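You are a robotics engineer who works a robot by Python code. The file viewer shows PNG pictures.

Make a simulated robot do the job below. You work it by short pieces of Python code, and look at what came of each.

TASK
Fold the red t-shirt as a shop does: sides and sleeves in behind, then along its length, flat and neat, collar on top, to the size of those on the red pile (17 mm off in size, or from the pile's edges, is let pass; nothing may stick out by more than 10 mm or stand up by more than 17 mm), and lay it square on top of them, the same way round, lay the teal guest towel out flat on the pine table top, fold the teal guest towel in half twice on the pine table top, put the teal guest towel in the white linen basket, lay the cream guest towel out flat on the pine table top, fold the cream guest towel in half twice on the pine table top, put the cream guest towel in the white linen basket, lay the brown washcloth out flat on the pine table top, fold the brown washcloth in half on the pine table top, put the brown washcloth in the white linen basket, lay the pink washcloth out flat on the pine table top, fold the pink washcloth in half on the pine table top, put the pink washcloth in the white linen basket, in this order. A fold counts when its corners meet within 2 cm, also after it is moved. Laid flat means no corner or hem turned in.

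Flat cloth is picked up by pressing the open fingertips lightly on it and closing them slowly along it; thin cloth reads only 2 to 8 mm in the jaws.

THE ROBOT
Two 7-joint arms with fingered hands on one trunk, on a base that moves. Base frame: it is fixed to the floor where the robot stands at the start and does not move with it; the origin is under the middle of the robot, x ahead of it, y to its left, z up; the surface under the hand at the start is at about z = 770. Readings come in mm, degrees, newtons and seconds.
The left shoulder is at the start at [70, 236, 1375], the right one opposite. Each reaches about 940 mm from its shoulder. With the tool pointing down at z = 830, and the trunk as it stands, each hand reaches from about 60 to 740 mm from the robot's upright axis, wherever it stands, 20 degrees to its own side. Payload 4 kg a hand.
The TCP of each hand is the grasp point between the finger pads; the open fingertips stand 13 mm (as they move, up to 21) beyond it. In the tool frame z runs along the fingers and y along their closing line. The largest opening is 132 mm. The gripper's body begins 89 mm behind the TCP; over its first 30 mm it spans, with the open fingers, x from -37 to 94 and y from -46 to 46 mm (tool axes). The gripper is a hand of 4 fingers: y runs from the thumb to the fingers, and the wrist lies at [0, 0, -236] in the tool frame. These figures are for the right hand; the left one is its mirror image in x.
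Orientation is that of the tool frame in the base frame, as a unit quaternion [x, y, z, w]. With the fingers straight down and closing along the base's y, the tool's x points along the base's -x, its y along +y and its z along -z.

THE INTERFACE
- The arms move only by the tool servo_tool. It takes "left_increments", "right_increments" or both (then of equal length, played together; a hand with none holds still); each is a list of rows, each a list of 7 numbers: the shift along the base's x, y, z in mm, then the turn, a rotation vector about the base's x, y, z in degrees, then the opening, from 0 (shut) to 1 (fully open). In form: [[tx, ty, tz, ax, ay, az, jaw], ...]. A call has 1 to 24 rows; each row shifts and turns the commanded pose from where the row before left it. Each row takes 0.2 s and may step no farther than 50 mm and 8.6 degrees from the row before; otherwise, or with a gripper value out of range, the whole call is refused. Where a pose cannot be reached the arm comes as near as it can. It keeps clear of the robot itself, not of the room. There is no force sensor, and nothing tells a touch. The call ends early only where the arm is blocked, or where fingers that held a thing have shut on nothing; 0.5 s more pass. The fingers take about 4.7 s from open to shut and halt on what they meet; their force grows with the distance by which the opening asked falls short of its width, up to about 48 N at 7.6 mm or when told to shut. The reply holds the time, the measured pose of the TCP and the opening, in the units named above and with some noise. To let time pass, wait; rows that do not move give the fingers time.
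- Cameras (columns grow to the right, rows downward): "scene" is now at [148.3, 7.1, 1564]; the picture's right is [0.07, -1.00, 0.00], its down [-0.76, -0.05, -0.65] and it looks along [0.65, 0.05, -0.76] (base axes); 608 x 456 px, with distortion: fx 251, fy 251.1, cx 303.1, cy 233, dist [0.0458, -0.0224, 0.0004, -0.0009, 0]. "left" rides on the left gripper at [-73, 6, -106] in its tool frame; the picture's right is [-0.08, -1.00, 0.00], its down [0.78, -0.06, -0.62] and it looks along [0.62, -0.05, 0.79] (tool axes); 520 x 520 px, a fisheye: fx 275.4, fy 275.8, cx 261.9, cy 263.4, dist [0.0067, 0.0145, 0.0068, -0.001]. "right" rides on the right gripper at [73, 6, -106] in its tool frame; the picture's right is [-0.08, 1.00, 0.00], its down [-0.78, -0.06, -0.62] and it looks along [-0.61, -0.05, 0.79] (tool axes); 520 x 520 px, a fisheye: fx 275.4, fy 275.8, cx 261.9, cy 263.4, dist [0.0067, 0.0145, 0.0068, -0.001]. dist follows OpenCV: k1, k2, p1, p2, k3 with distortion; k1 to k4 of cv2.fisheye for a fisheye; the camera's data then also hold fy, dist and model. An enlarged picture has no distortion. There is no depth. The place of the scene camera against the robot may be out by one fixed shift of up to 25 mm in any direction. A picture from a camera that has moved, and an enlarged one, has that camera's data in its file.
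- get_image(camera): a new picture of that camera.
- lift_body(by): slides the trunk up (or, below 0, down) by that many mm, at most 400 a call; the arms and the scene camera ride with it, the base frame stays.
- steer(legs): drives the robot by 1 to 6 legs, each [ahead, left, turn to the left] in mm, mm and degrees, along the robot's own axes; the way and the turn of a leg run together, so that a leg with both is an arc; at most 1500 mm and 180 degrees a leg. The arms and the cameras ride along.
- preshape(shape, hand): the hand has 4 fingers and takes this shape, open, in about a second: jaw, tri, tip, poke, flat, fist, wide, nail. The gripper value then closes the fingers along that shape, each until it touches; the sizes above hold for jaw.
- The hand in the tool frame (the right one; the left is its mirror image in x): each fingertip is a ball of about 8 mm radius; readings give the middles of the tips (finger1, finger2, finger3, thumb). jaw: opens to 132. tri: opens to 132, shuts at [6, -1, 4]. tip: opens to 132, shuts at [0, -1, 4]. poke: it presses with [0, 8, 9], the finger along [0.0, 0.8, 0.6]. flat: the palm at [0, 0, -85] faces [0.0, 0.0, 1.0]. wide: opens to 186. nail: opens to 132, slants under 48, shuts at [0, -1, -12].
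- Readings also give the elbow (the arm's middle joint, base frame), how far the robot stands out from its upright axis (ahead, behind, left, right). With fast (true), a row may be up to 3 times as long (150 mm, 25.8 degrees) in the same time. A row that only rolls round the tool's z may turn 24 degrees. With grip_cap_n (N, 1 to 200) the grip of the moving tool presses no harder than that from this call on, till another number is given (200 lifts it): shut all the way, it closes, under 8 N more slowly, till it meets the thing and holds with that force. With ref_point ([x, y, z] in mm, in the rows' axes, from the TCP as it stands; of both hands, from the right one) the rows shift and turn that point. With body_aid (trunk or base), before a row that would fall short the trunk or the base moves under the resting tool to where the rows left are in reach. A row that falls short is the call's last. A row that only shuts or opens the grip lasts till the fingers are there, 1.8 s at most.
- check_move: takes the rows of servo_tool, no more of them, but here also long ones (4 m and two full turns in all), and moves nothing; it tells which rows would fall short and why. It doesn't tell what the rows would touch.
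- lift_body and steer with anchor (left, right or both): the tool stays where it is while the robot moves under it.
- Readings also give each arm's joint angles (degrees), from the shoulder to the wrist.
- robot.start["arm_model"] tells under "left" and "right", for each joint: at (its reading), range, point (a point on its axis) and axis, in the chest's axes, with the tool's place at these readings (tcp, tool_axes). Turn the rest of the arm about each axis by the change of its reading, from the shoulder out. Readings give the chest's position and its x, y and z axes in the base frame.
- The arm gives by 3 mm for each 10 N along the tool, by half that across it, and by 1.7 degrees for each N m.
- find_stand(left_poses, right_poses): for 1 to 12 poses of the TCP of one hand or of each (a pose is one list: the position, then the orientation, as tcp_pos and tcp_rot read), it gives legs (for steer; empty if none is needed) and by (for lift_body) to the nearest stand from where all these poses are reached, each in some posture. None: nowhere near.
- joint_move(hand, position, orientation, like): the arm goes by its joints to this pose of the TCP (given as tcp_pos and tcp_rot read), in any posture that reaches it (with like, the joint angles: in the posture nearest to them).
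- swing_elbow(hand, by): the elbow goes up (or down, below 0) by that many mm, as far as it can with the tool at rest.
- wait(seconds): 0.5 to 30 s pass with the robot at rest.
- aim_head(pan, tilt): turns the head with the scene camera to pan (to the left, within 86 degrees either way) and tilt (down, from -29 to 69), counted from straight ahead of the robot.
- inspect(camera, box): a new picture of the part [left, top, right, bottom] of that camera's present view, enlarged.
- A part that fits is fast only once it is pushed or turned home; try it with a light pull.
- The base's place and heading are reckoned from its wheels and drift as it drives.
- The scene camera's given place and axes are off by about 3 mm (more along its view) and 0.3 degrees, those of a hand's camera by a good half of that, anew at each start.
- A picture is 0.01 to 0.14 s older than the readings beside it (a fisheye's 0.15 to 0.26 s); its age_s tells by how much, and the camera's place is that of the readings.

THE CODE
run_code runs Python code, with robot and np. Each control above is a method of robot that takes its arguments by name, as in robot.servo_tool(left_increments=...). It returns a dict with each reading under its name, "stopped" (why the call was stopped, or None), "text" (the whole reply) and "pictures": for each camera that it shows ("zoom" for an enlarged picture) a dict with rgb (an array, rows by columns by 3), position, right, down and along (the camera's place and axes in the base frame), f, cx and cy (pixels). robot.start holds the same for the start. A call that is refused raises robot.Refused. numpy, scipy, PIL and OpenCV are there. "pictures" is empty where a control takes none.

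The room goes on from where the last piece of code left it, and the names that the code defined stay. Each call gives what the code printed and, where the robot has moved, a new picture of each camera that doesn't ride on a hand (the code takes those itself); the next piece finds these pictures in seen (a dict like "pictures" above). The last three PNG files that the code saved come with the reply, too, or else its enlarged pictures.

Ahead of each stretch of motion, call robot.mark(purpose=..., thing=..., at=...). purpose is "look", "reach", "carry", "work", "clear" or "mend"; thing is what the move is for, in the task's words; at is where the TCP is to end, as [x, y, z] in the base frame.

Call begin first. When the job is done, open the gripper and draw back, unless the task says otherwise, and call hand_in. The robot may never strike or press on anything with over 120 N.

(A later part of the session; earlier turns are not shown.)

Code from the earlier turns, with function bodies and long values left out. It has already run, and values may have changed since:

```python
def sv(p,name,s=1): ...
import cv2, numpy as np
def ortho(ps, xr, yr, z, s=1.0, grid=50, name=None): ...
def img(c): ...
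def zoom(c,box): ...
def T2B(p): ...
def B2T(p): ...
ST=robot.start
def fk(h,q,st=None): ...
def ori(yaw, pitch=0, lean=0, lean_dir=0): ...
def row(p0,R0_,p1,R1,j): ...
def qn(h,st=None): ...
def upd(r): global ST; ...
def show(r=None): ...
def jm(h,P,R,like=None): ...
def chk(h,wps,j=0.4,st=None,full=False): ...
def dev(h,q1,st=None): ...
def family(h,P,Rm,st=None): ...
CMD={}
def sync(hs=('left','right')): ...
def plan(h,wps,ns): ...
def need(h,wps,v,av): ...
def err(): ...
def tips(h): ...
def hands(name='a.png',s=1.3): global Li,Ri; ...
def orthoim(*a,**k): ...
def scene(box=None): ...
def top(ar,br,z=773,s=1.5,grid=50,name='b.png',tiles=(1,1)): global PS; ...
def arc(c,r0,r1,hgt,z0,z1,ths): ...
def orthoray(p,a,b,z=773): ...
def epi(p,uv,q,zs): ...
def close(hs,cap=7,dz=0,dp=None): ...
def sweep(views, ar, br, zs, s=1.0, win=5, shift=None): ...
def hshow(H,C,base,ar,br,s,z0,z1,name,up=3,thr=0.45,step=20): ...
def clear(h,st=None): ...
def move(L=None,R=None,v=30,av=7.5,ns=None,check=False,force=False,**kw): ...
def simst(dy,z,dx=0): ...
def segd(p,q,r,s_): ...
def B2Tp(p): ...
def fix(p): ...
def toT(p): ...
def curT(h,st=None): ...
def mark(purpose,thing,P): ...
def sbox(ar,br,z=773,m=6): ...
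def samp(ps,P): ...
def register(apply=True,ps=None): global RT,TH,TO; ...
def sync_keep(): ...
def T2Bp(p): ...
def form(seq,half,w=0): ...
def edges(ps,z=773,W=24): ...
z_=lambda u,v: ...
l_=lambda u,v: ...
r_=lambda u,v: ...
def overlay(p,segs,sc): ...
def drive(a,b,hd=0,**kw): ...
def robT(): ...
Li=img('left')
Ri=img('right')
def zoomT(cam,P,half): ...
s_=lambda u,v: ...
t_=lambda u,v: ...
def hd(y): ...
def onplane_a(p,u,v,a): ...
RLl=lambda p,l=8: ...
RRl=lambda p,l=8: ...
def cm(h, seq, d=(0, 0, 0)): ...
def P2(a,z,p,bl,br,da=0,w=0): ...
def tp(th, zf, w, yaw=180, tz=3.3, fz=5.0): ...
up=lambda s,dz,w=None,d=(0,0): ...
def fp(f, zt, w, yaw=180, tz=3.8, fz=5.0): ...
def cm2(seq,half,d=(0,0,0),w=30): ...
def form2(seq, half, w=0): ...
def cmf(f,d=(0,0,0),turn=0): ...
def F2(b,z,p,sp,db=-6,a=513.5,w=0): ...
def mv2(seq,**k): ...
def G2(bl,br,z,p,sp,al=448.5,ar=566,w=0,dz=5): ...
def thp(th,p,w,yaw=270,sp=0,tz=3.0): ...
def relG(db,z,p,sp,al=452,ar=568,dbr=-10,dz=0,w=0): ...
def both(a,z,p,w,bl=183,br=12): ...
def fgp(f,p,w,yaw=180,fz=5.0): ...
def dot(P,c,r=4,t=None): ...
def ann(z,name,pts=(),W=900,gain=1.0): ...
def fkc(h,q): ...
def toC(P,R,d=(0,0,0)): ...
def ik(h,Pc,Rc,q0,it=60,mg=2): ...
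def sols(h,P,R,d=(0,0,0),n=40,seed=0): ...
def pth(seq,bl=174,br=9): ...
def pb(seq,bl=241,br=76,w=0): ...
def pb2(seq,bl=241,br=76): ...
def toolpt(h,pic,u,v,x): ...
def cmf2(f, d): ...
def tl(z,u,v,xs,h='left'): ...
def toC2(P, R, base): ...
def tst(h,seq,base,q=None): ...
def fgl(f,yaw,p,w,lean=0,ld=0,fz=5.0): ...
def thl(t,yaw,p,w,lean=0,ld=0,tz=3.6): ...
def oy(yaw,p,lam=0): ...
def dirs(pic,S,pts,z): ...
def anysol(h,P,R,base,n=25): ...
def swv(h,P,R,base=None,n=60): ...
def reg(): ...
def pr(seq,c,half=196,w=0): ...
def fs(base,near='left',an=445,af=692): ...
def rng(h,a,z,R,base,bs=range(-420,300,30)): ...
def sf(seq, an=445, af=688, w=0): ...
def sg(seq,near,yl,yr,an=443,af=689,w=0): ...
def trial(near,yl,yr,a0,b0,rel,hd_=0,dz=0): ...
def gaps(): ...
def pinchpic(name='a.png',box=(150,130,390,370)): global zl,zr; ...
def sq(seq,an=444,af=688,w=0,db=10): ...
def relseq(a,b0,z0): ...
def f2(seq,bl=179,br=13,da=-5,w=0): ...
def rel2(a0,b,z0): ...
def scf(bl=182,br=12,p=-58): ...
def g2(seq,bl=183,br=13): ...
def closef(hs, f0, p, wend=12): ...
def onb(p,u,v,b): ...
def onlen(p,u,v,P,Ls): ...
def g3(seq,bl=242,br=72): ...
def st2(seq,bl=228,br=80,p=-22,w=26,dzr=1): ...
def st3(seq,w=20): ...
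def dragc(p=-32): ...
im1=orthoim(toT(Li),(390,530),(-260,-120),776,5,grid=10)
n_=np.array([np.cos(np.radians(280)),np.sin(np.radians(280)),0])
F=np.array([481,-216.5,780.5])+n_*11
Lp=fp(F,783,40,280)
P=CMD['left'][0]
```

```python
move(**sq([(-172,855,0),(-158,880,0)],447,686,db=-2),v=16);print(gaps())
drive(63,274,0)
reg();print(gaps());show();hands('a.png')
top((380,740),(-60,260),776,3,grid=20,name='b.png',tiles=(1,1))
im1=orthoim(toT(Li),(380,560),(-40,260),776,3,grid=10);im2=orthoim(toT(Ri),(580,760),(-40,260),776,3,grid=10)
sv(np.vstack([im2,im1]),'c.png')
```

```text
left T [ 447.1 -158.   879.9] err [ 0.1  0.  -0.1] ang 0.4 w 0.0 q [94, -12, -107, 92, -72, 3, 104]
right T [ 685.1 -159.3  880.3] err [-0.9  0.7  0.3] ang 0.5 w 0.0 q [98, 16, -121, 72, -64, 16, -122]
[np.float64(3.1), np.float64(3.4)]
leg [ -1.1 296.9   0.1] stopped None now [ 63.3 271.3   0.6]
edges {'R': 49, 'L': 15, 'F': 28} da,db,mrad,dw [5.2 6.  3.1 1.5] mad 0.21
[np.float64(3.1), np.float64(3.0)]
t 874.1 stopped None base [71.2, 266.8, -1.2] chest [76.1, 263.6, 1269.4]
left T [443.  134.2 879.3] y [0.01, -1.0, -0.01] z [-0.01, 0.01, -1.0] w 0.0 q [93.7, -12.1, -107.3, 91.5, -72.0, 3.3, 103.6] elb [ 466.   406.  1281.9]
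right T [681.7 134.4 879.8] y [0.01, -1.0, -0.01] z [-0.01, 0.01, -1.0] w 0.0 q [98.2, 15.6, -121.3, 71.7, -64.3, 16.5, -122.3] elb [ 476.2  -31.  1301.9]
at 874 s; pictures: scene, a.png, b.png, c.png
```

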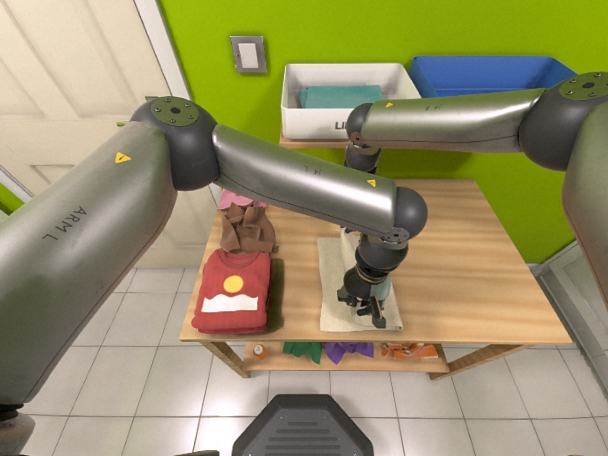

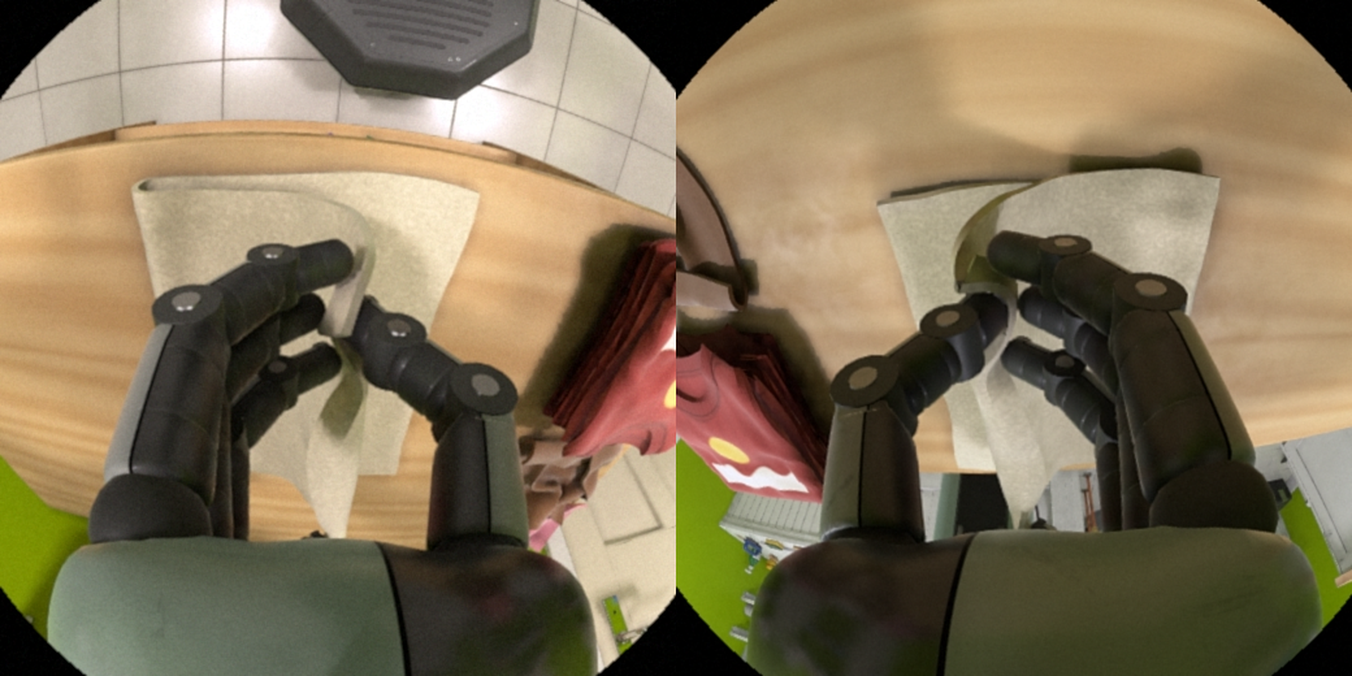

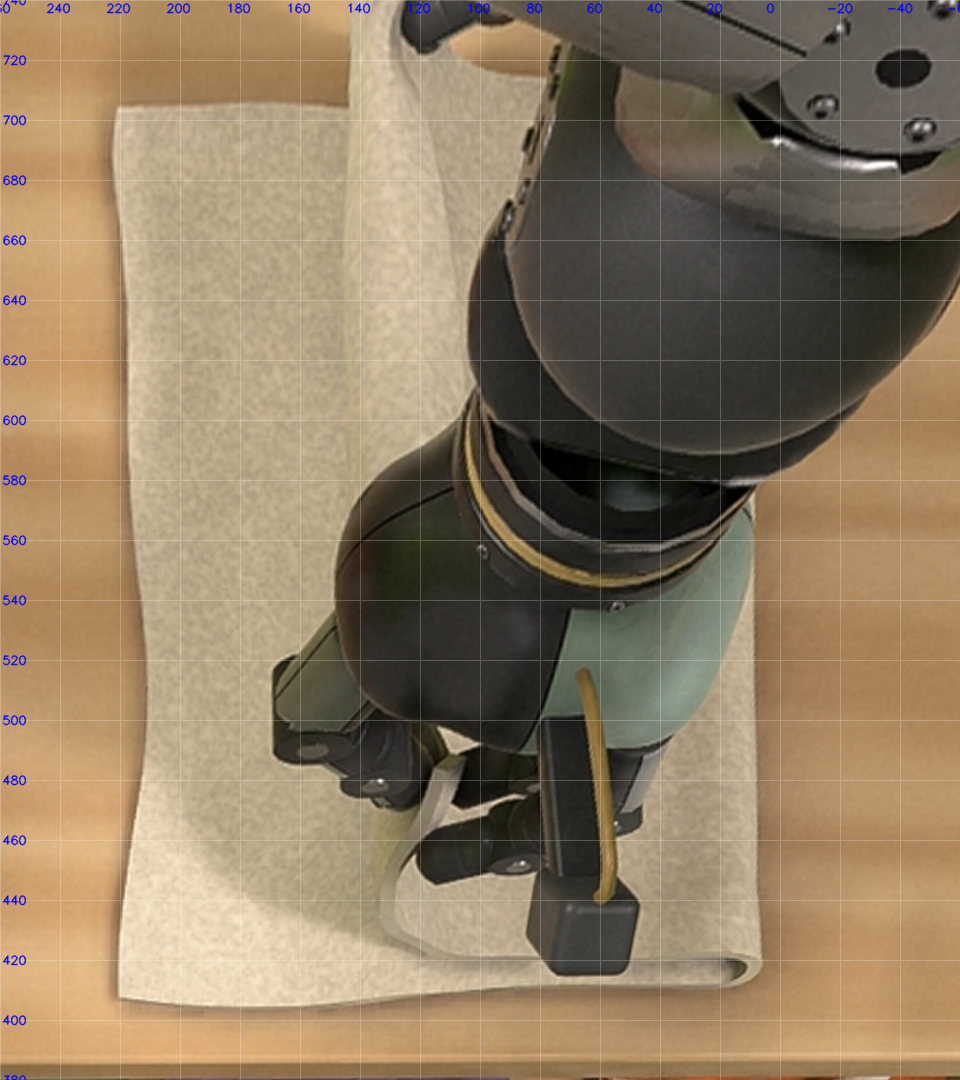

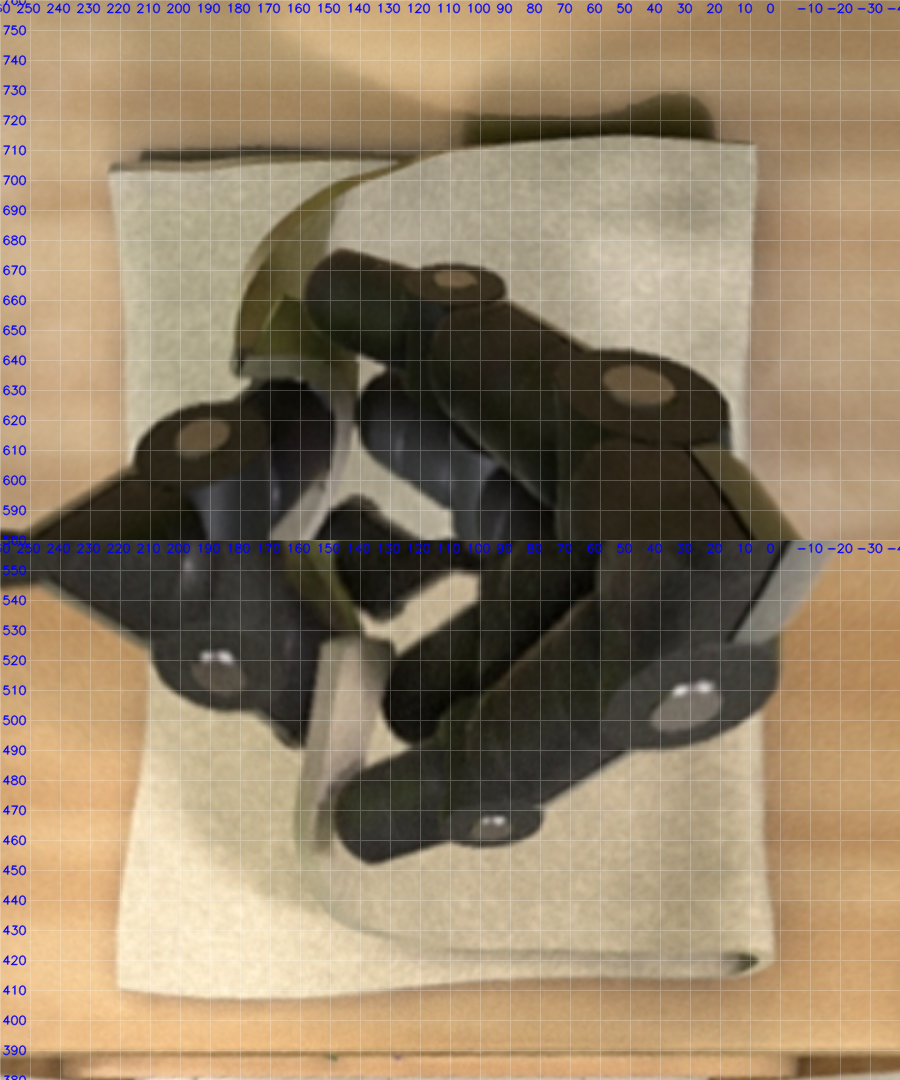

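```python
sync_keep()
def s2(seq,db=8): return dict(L=[(np.array([an,b,z]),ori(270,p),0) for an,b,z,p in seq],R=[(np.array([an+239,b+db*(i+1)/len(seq),z-1]),ori(270,p),0) for i,(an,b,z,p) in enumerate(seq)])
f=s2([(437,156,850,6),(433,172,820,10),(433,180,802,12)])
print(cmf(f));move(**f,v=14)
upd(robot.wait(seconds=0.4))
print(gaps());hands('a.png')
top((380,740),(-40,260),777,3,grid=20,name='b.png',tiles=(1,1))
im1=orthoim(toT(Li),(380,520),(-40,260),778,3.5,grid=10);im2=orthoim(toT(Ri),(600,740),(-40,260),778,3.5,grid=10)
sv(np.vstack([im2,im1]),'c.png')
```

```text
ok
left T [434.  181.9 802.4] err [1.  1.9 0.4] ang 0.4 w 0.0 q [84, 5, -113, 104, -56, -13, 95]
right T [672.2 190.7 801.1] err [0.2 2.7 0.1] ang 0.3 w 0.0 q [88, -5, -129, 52, -68, 15, -119]
Traceback (most recent call last):
  File "code333", line 5, in <module>
    upd(robot.wait(seconds=0.4))
        ~~~~~~~~~~^^^^^^^^^^^^^
Refused: 0.4 is not a number from 0.5 to 30
at 877 s; pictures: scene
```

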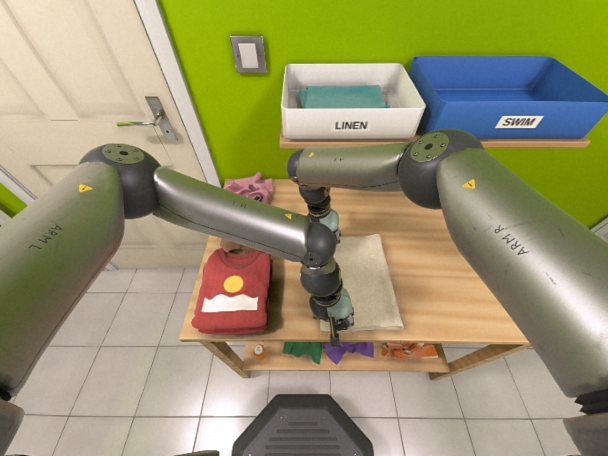

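```python
print(gaps());hands('a.png')
top((380,740),(-40,260),777,3,grid=20,name='b.png',tiles=(1,1))
im1=orthoim(toT(Li),(380,520),(-40,260),778,3.5,grid=10);im2=orthoim(toT(Ri),(600,740),(-40,260),778,3.5,grid=10)
sv(np.vstack([im2,im1]),'c.png')
```

```text
[np.float64(3.1), np.float64(2.7)]
at 877 s; pictures: a.png, b.png, c.png
```

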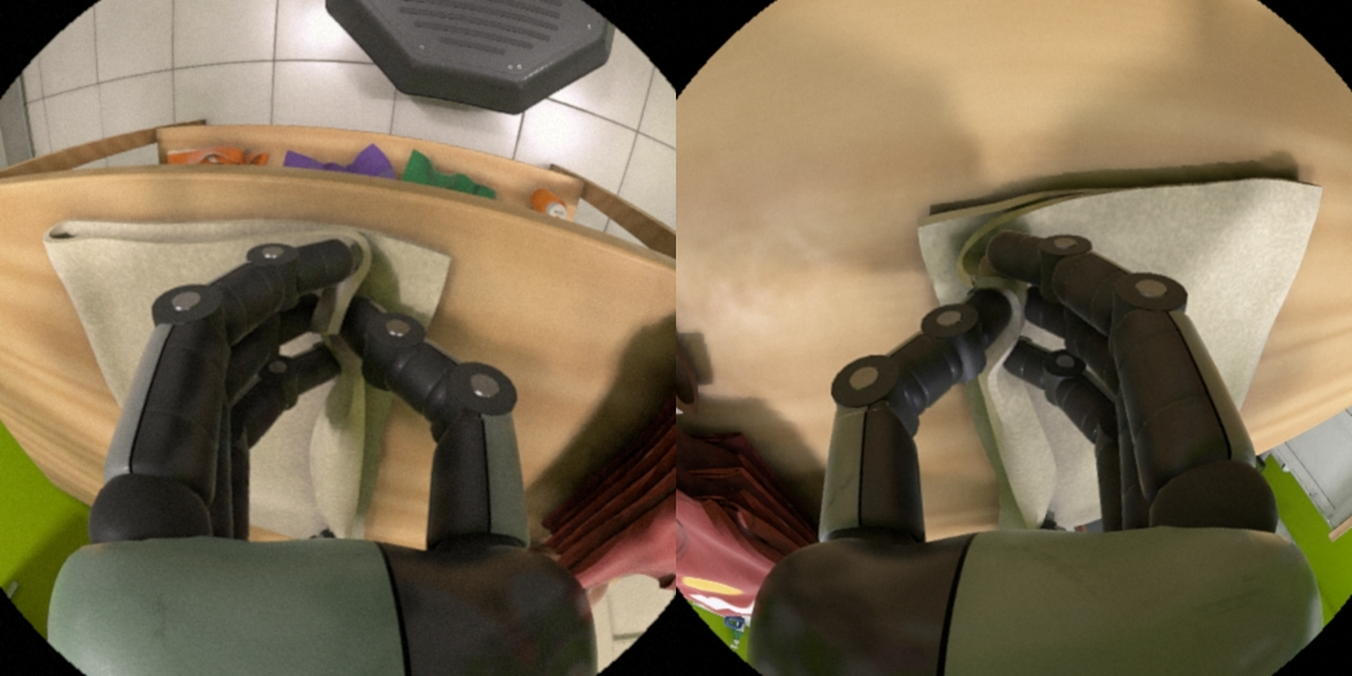

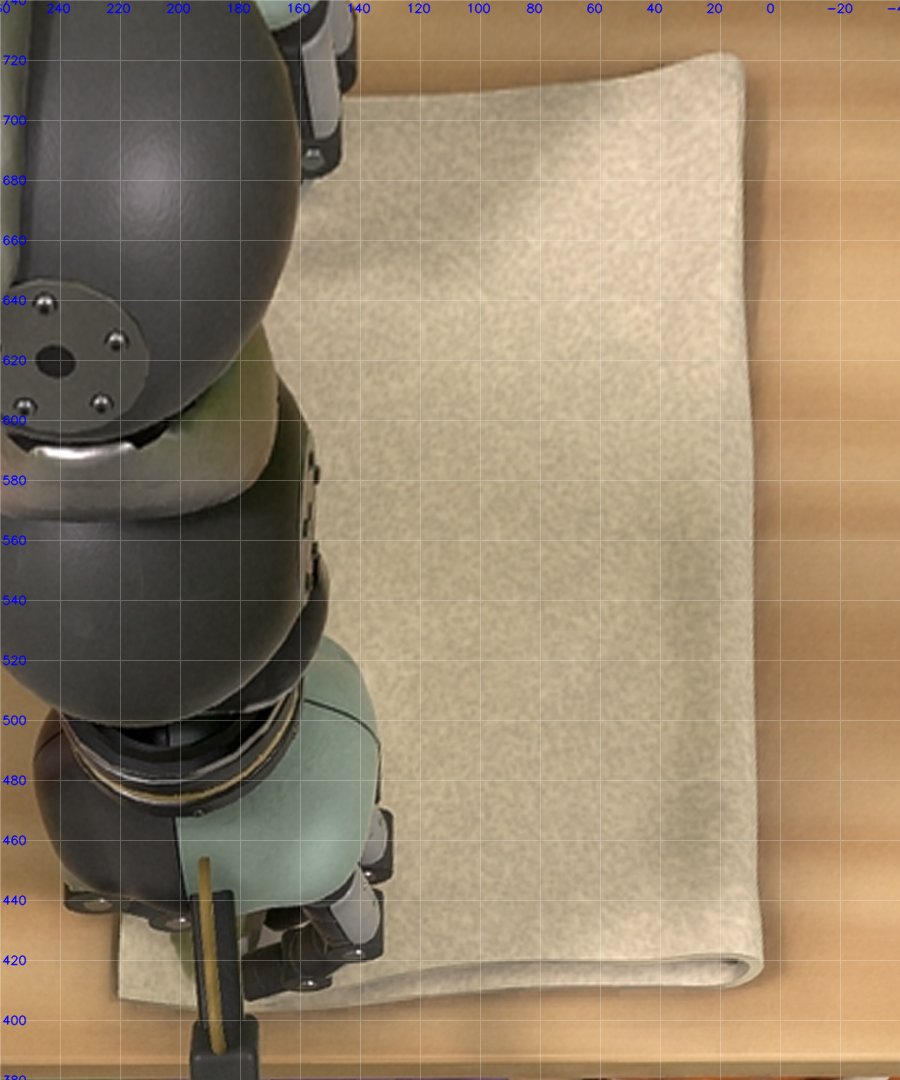

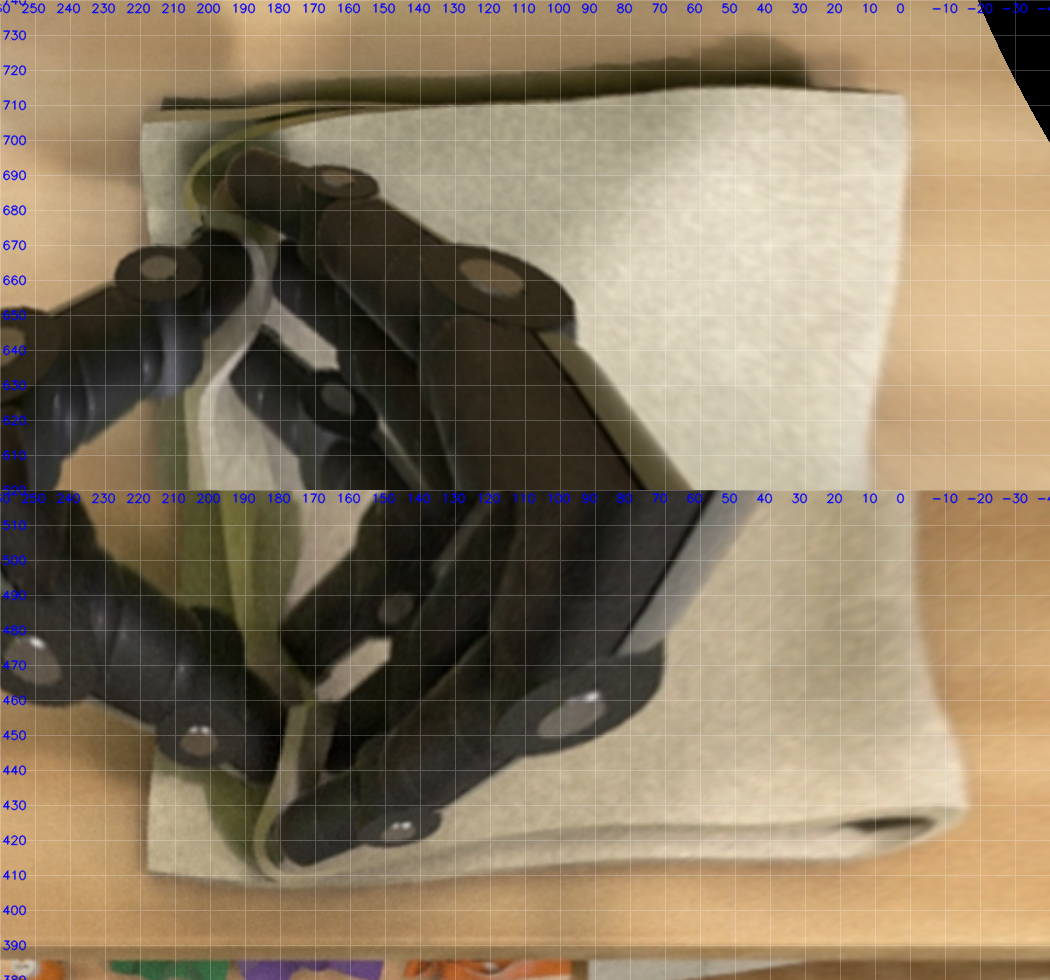

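```python
mark('work','cream guest towel',[428,162,797])
def s3(seq): return dict(L=[(np.array([an,b,z]),ori(270,p),0) for an,b,z,p,db in seq],R=[(np.array([an+238,b+db,z-1]),ori(270,p),0) for an,b,z,p,db in seq])
f=s3([(432,160,835,8,10),(429,118,872,2,14),(427,85,885,0,18)])
print(cmf(f));move(**f,v=20)
top((380,740),(-60,260),777,2.5,grid=20,name='a.png',tiles=(1,1))
f=s3([(427,112,858,4,18),(427,140,825,9,19),(427,156,803,12,20)])
print(cmf(f));move(**f,v=14)
upd(robot.wait(seconds=0.5))
print(gaps());hands('a2.png')
top((380,740),(-40,260),777,3,grid=20,name='b.png',tiles=(1,1))
im1=orthoim(toT(Li),(380,520),(-40,260),778,3.5,grid=10);im2=orthoim(toT(Ri),(600,740),(-40,260),778,3.5,grid=10)
sv(np.vstack([im2,im1]),'c.png')
```

```text
ok
left T [428.2  86.1 884.9] err [ 1.2  1.1 -0.1] ang 0.5 w 0.0 q [93, -20, -106, 84, -73, 5, 104]
right T [665.3 105.  883.8] err [ 0.3  2.  -0.2] ang 0.5 w 0.0 q [100, 22, -121, 79, -64, 13, -122]
ok
left T [427.5 158.4 803.6] err [0.5 2.4 0.6] ang 0.1 w 0.0 q [84, 0, -114, 101, -56, -12, 97]
right T [664.9 178.1 802.2] err [-0.1  2.1  0.2] ang 0.3 w 0.0 q [89, -2, -127, 57, -68, 12, -118]
[np.float64(3.1), np.float64(3.6)]
at 882 s; pictures: scene, a2.png, b.png, c.png
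```

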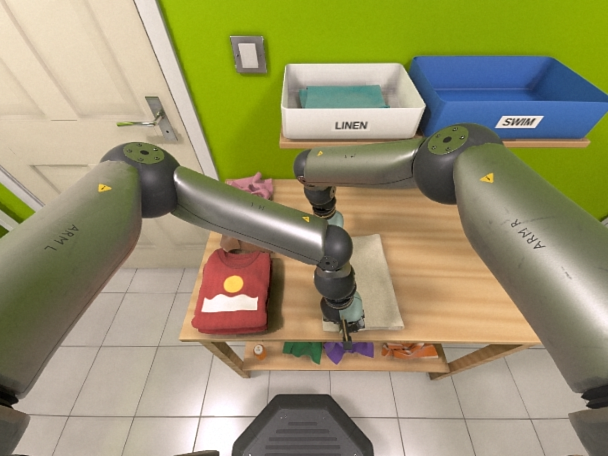

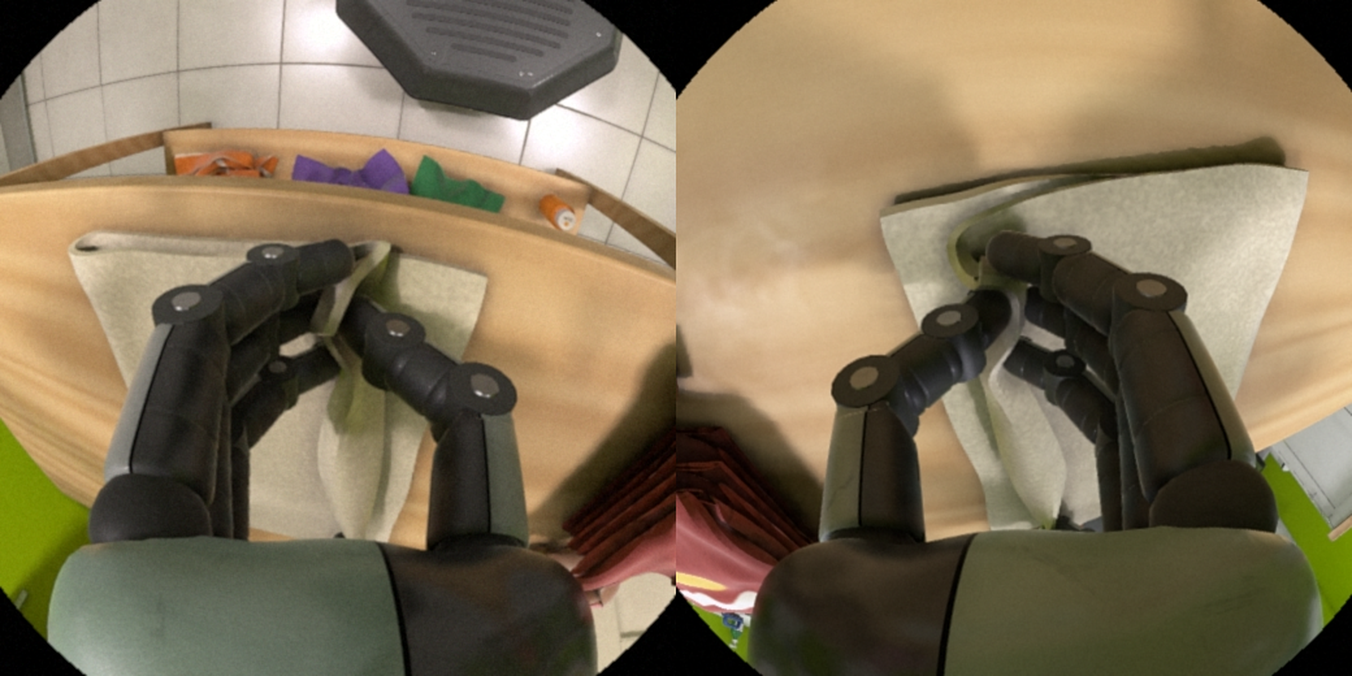

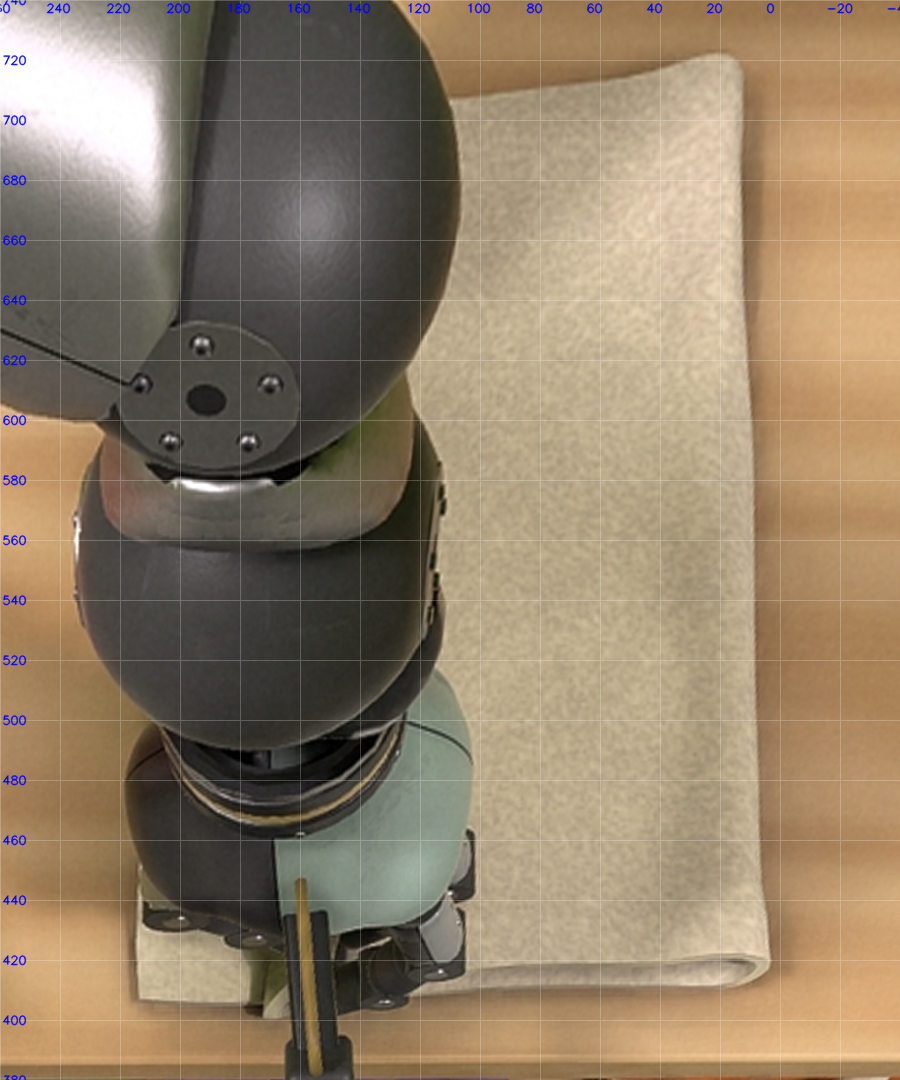

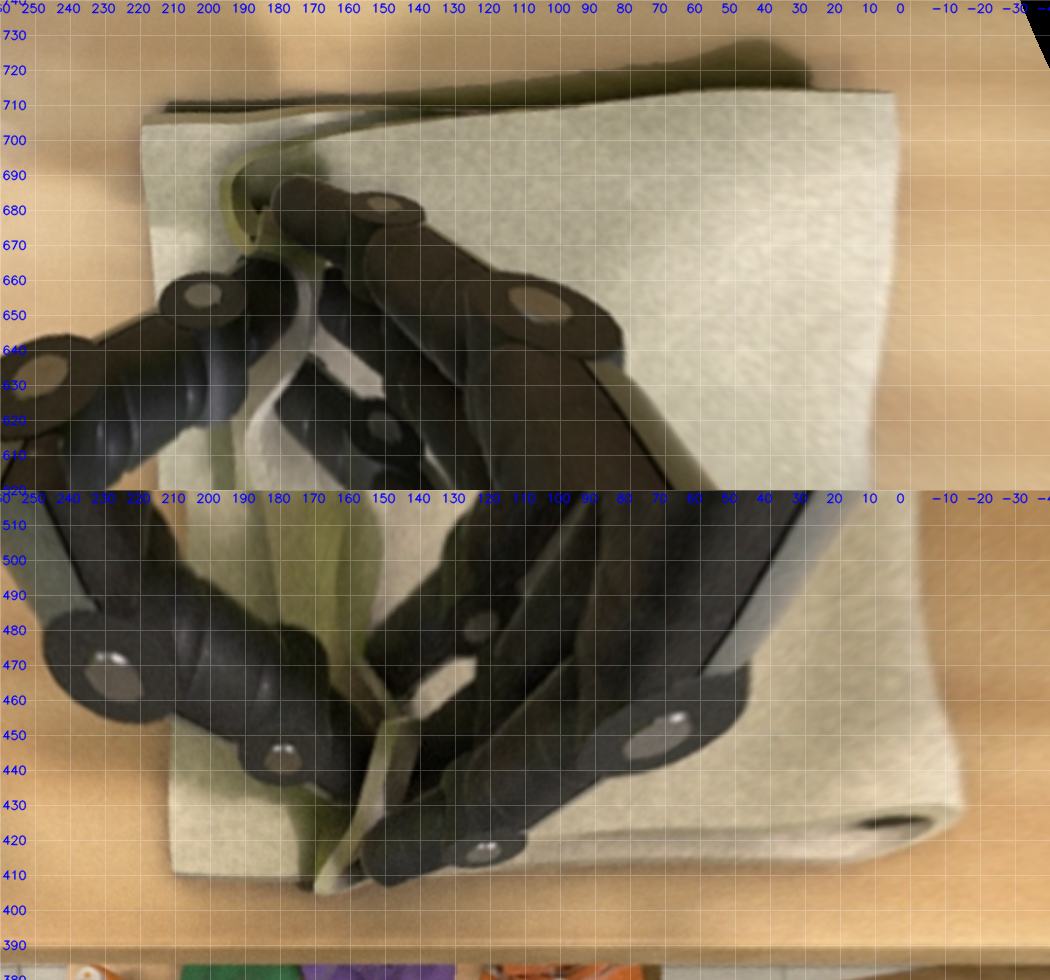

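```python
sq1=[(427,140,835,12,18),(424,95,890,16,16),(418,40,935,26,14),(415,-12,950,32,12),(418,-8,900,30,12),(424,55,878,18,14),(427,100,876,8,16)]
f=s3(sq1);print(cmf(f))
print(tst('right',f['R'],robT()))
q=np.array(tst('right',f['R'],robT())[3][1],float)
p_,R_=fk('right',q,ST);print([B2T(x).round(0) for x in p_[3:]])
```

```text
ok
[(0, [93, 2, -126, 62, -70, 13, -118]), (0, [100, 7, -126, 71, -75, 13, -118]), (0, [105, 8, -129, 74, -82, 12, -119]), (0, [108, 9, -136, 78, -82, 12, -119]), (0, [103, 9, -137, 74, -77, 10, -119]), (0, [101, 10, -131, 73, -71, 13, -118]), (0, [100, 12, -127, 74, -66, 15, -118])]
[array([ 473.,    3., 1355.]), array([ 643.,  174., 1208.]), array([ 657.,  126., 1147.]), array([ 657.,   96., 1101.]), array([657.,  -1., 948.])]
at 882 s; pictures: scene
```

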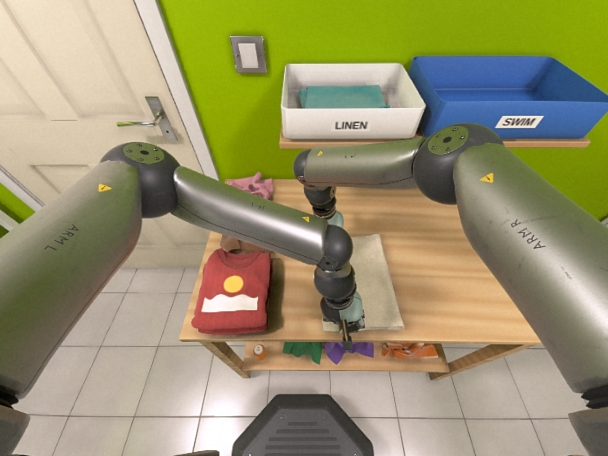

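```python
move(**f,v=24)
upd(robot.wait(seconds=0.5))
print(gaps());hands('a2.png')
top((380,740),(-60,260),777,3,grid=20,name='b.png',tiles=(1,1))
im1=orthoim(toT(Li),(380,520),(-60,240),778,3.5,grid=10);im2=orthoim(toT(Ri),(600,740),(-60,240),778,3.5,grid=10)
sv(np.vstack([im2,im1]),'c.png')
```

```text
left T [426.9 100.8 876.2] err [-0.1  0.8  0.2] ang 0.4 w 0.0 q [91, -10, -106, 95, -66, -3, 104]
right T [664.7 117.3 875.5] err [-0.3  1.3  0.5] ang 0.2 w 0.0 q [100, 13, -125, 75, -68, 13, -118]
[np.float64(3.1), np.float64(4.1)]
at 887 s; pictures: scene, a2.png, b.png, c.png
```

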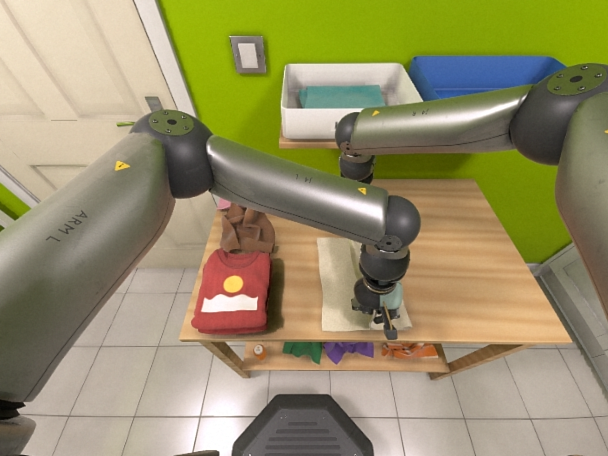

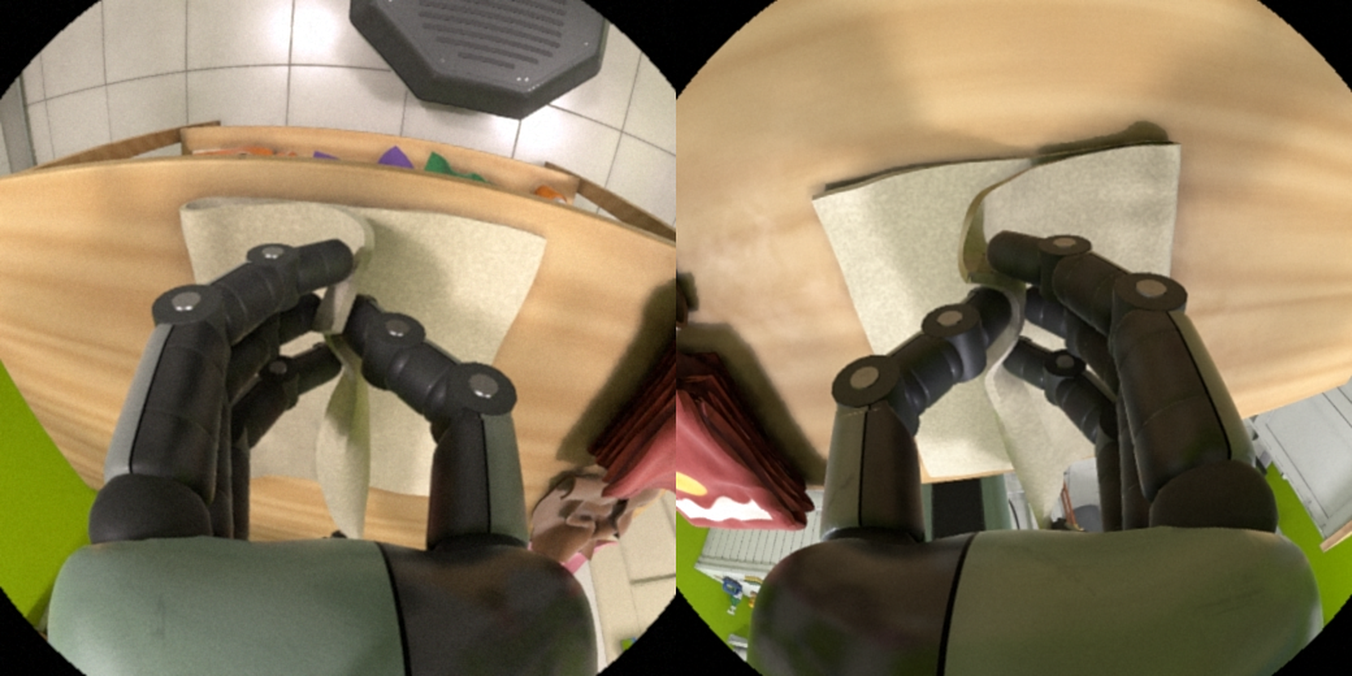

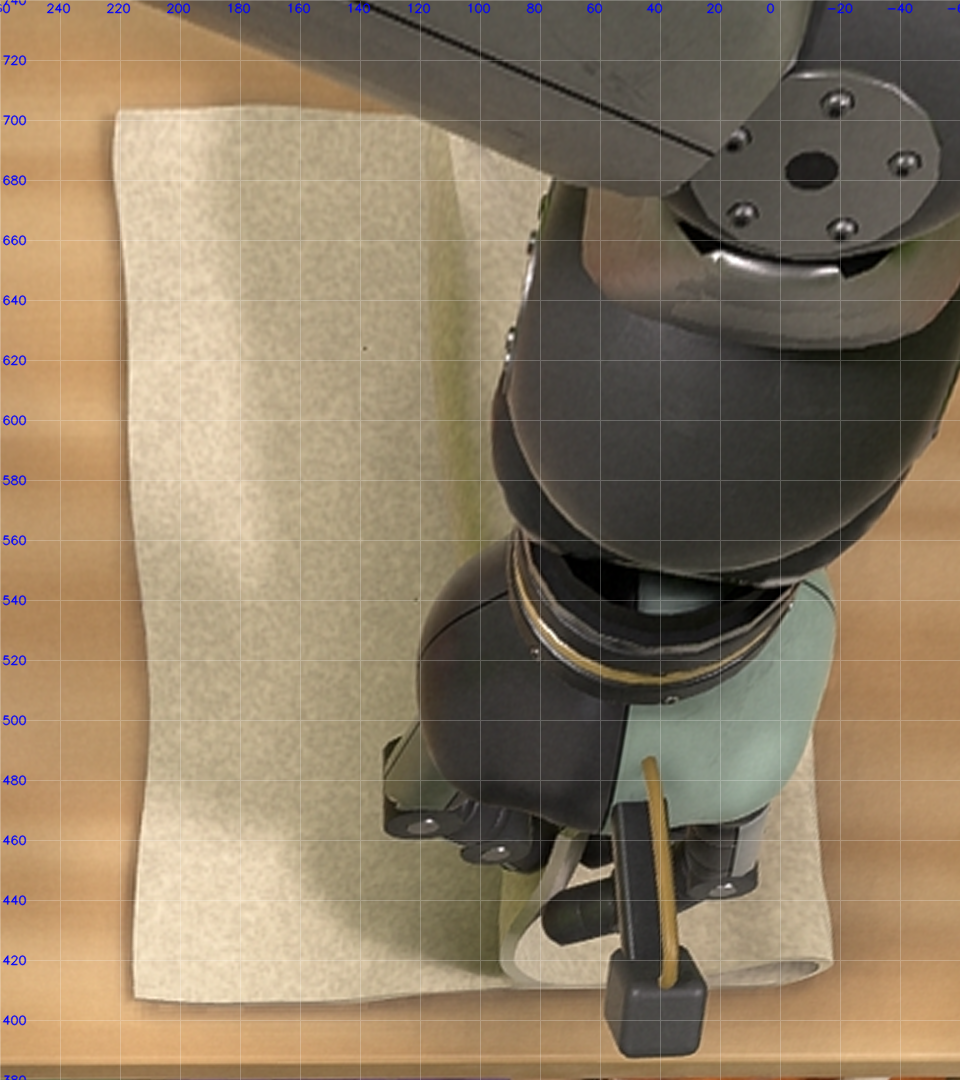

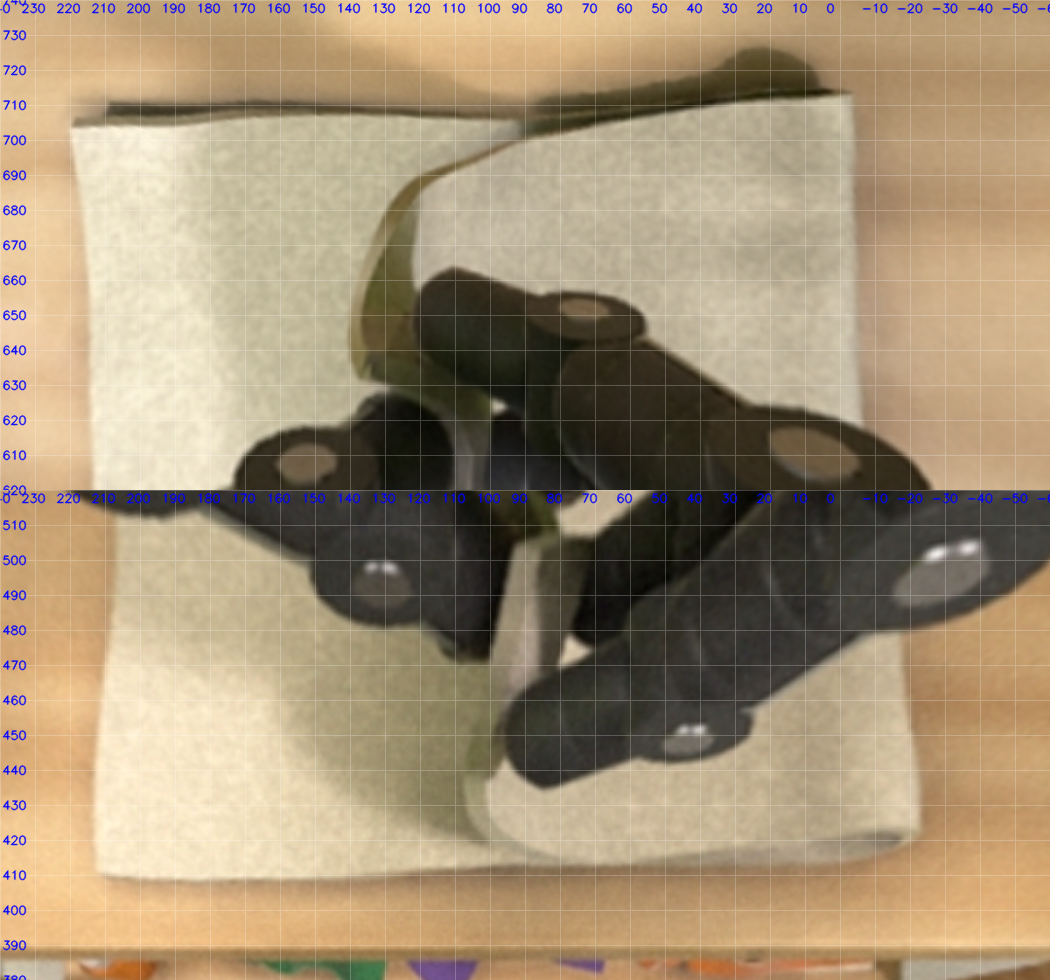

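```python
f=s3([(428,130,840,10,20),(429,150,815,12,24),(429,162,799,12,25)])
print(cmf(f));move(**f,v=14)
upd(robot.wait(seconds=0.5))
print(gaps());hands('a2.png')
top((380,740),(-60,260),777,3,grid=20,name='b.png',tiles=(1,1))
im1=orthoim(toT(Li),(380,520),(-60,240),778,3.5,grid=10);im2=orthoim(toT(Ri),(600,740),(-60,240),778,3.5,grid=10)
sv(np.vstack([im2,im1]),'c.png')
```

```text
ok
left T [429.1 163.5 798.6] err [ 0.1  1.5 -0.4] ang 0.3 w 0.0 q [84, 1, -114, 101, -55, -12, 96]
right T [667.1 188.9 798.1] err [0.1 1.9 0.1] ang 0.3 w 0.0 q [88, -4, -129, 55, -67, 14, -118]
[np.float64(3.1), np.float64(4.1)]
at 890 s; pictures: scene, a2.png, b.png, c.png
```

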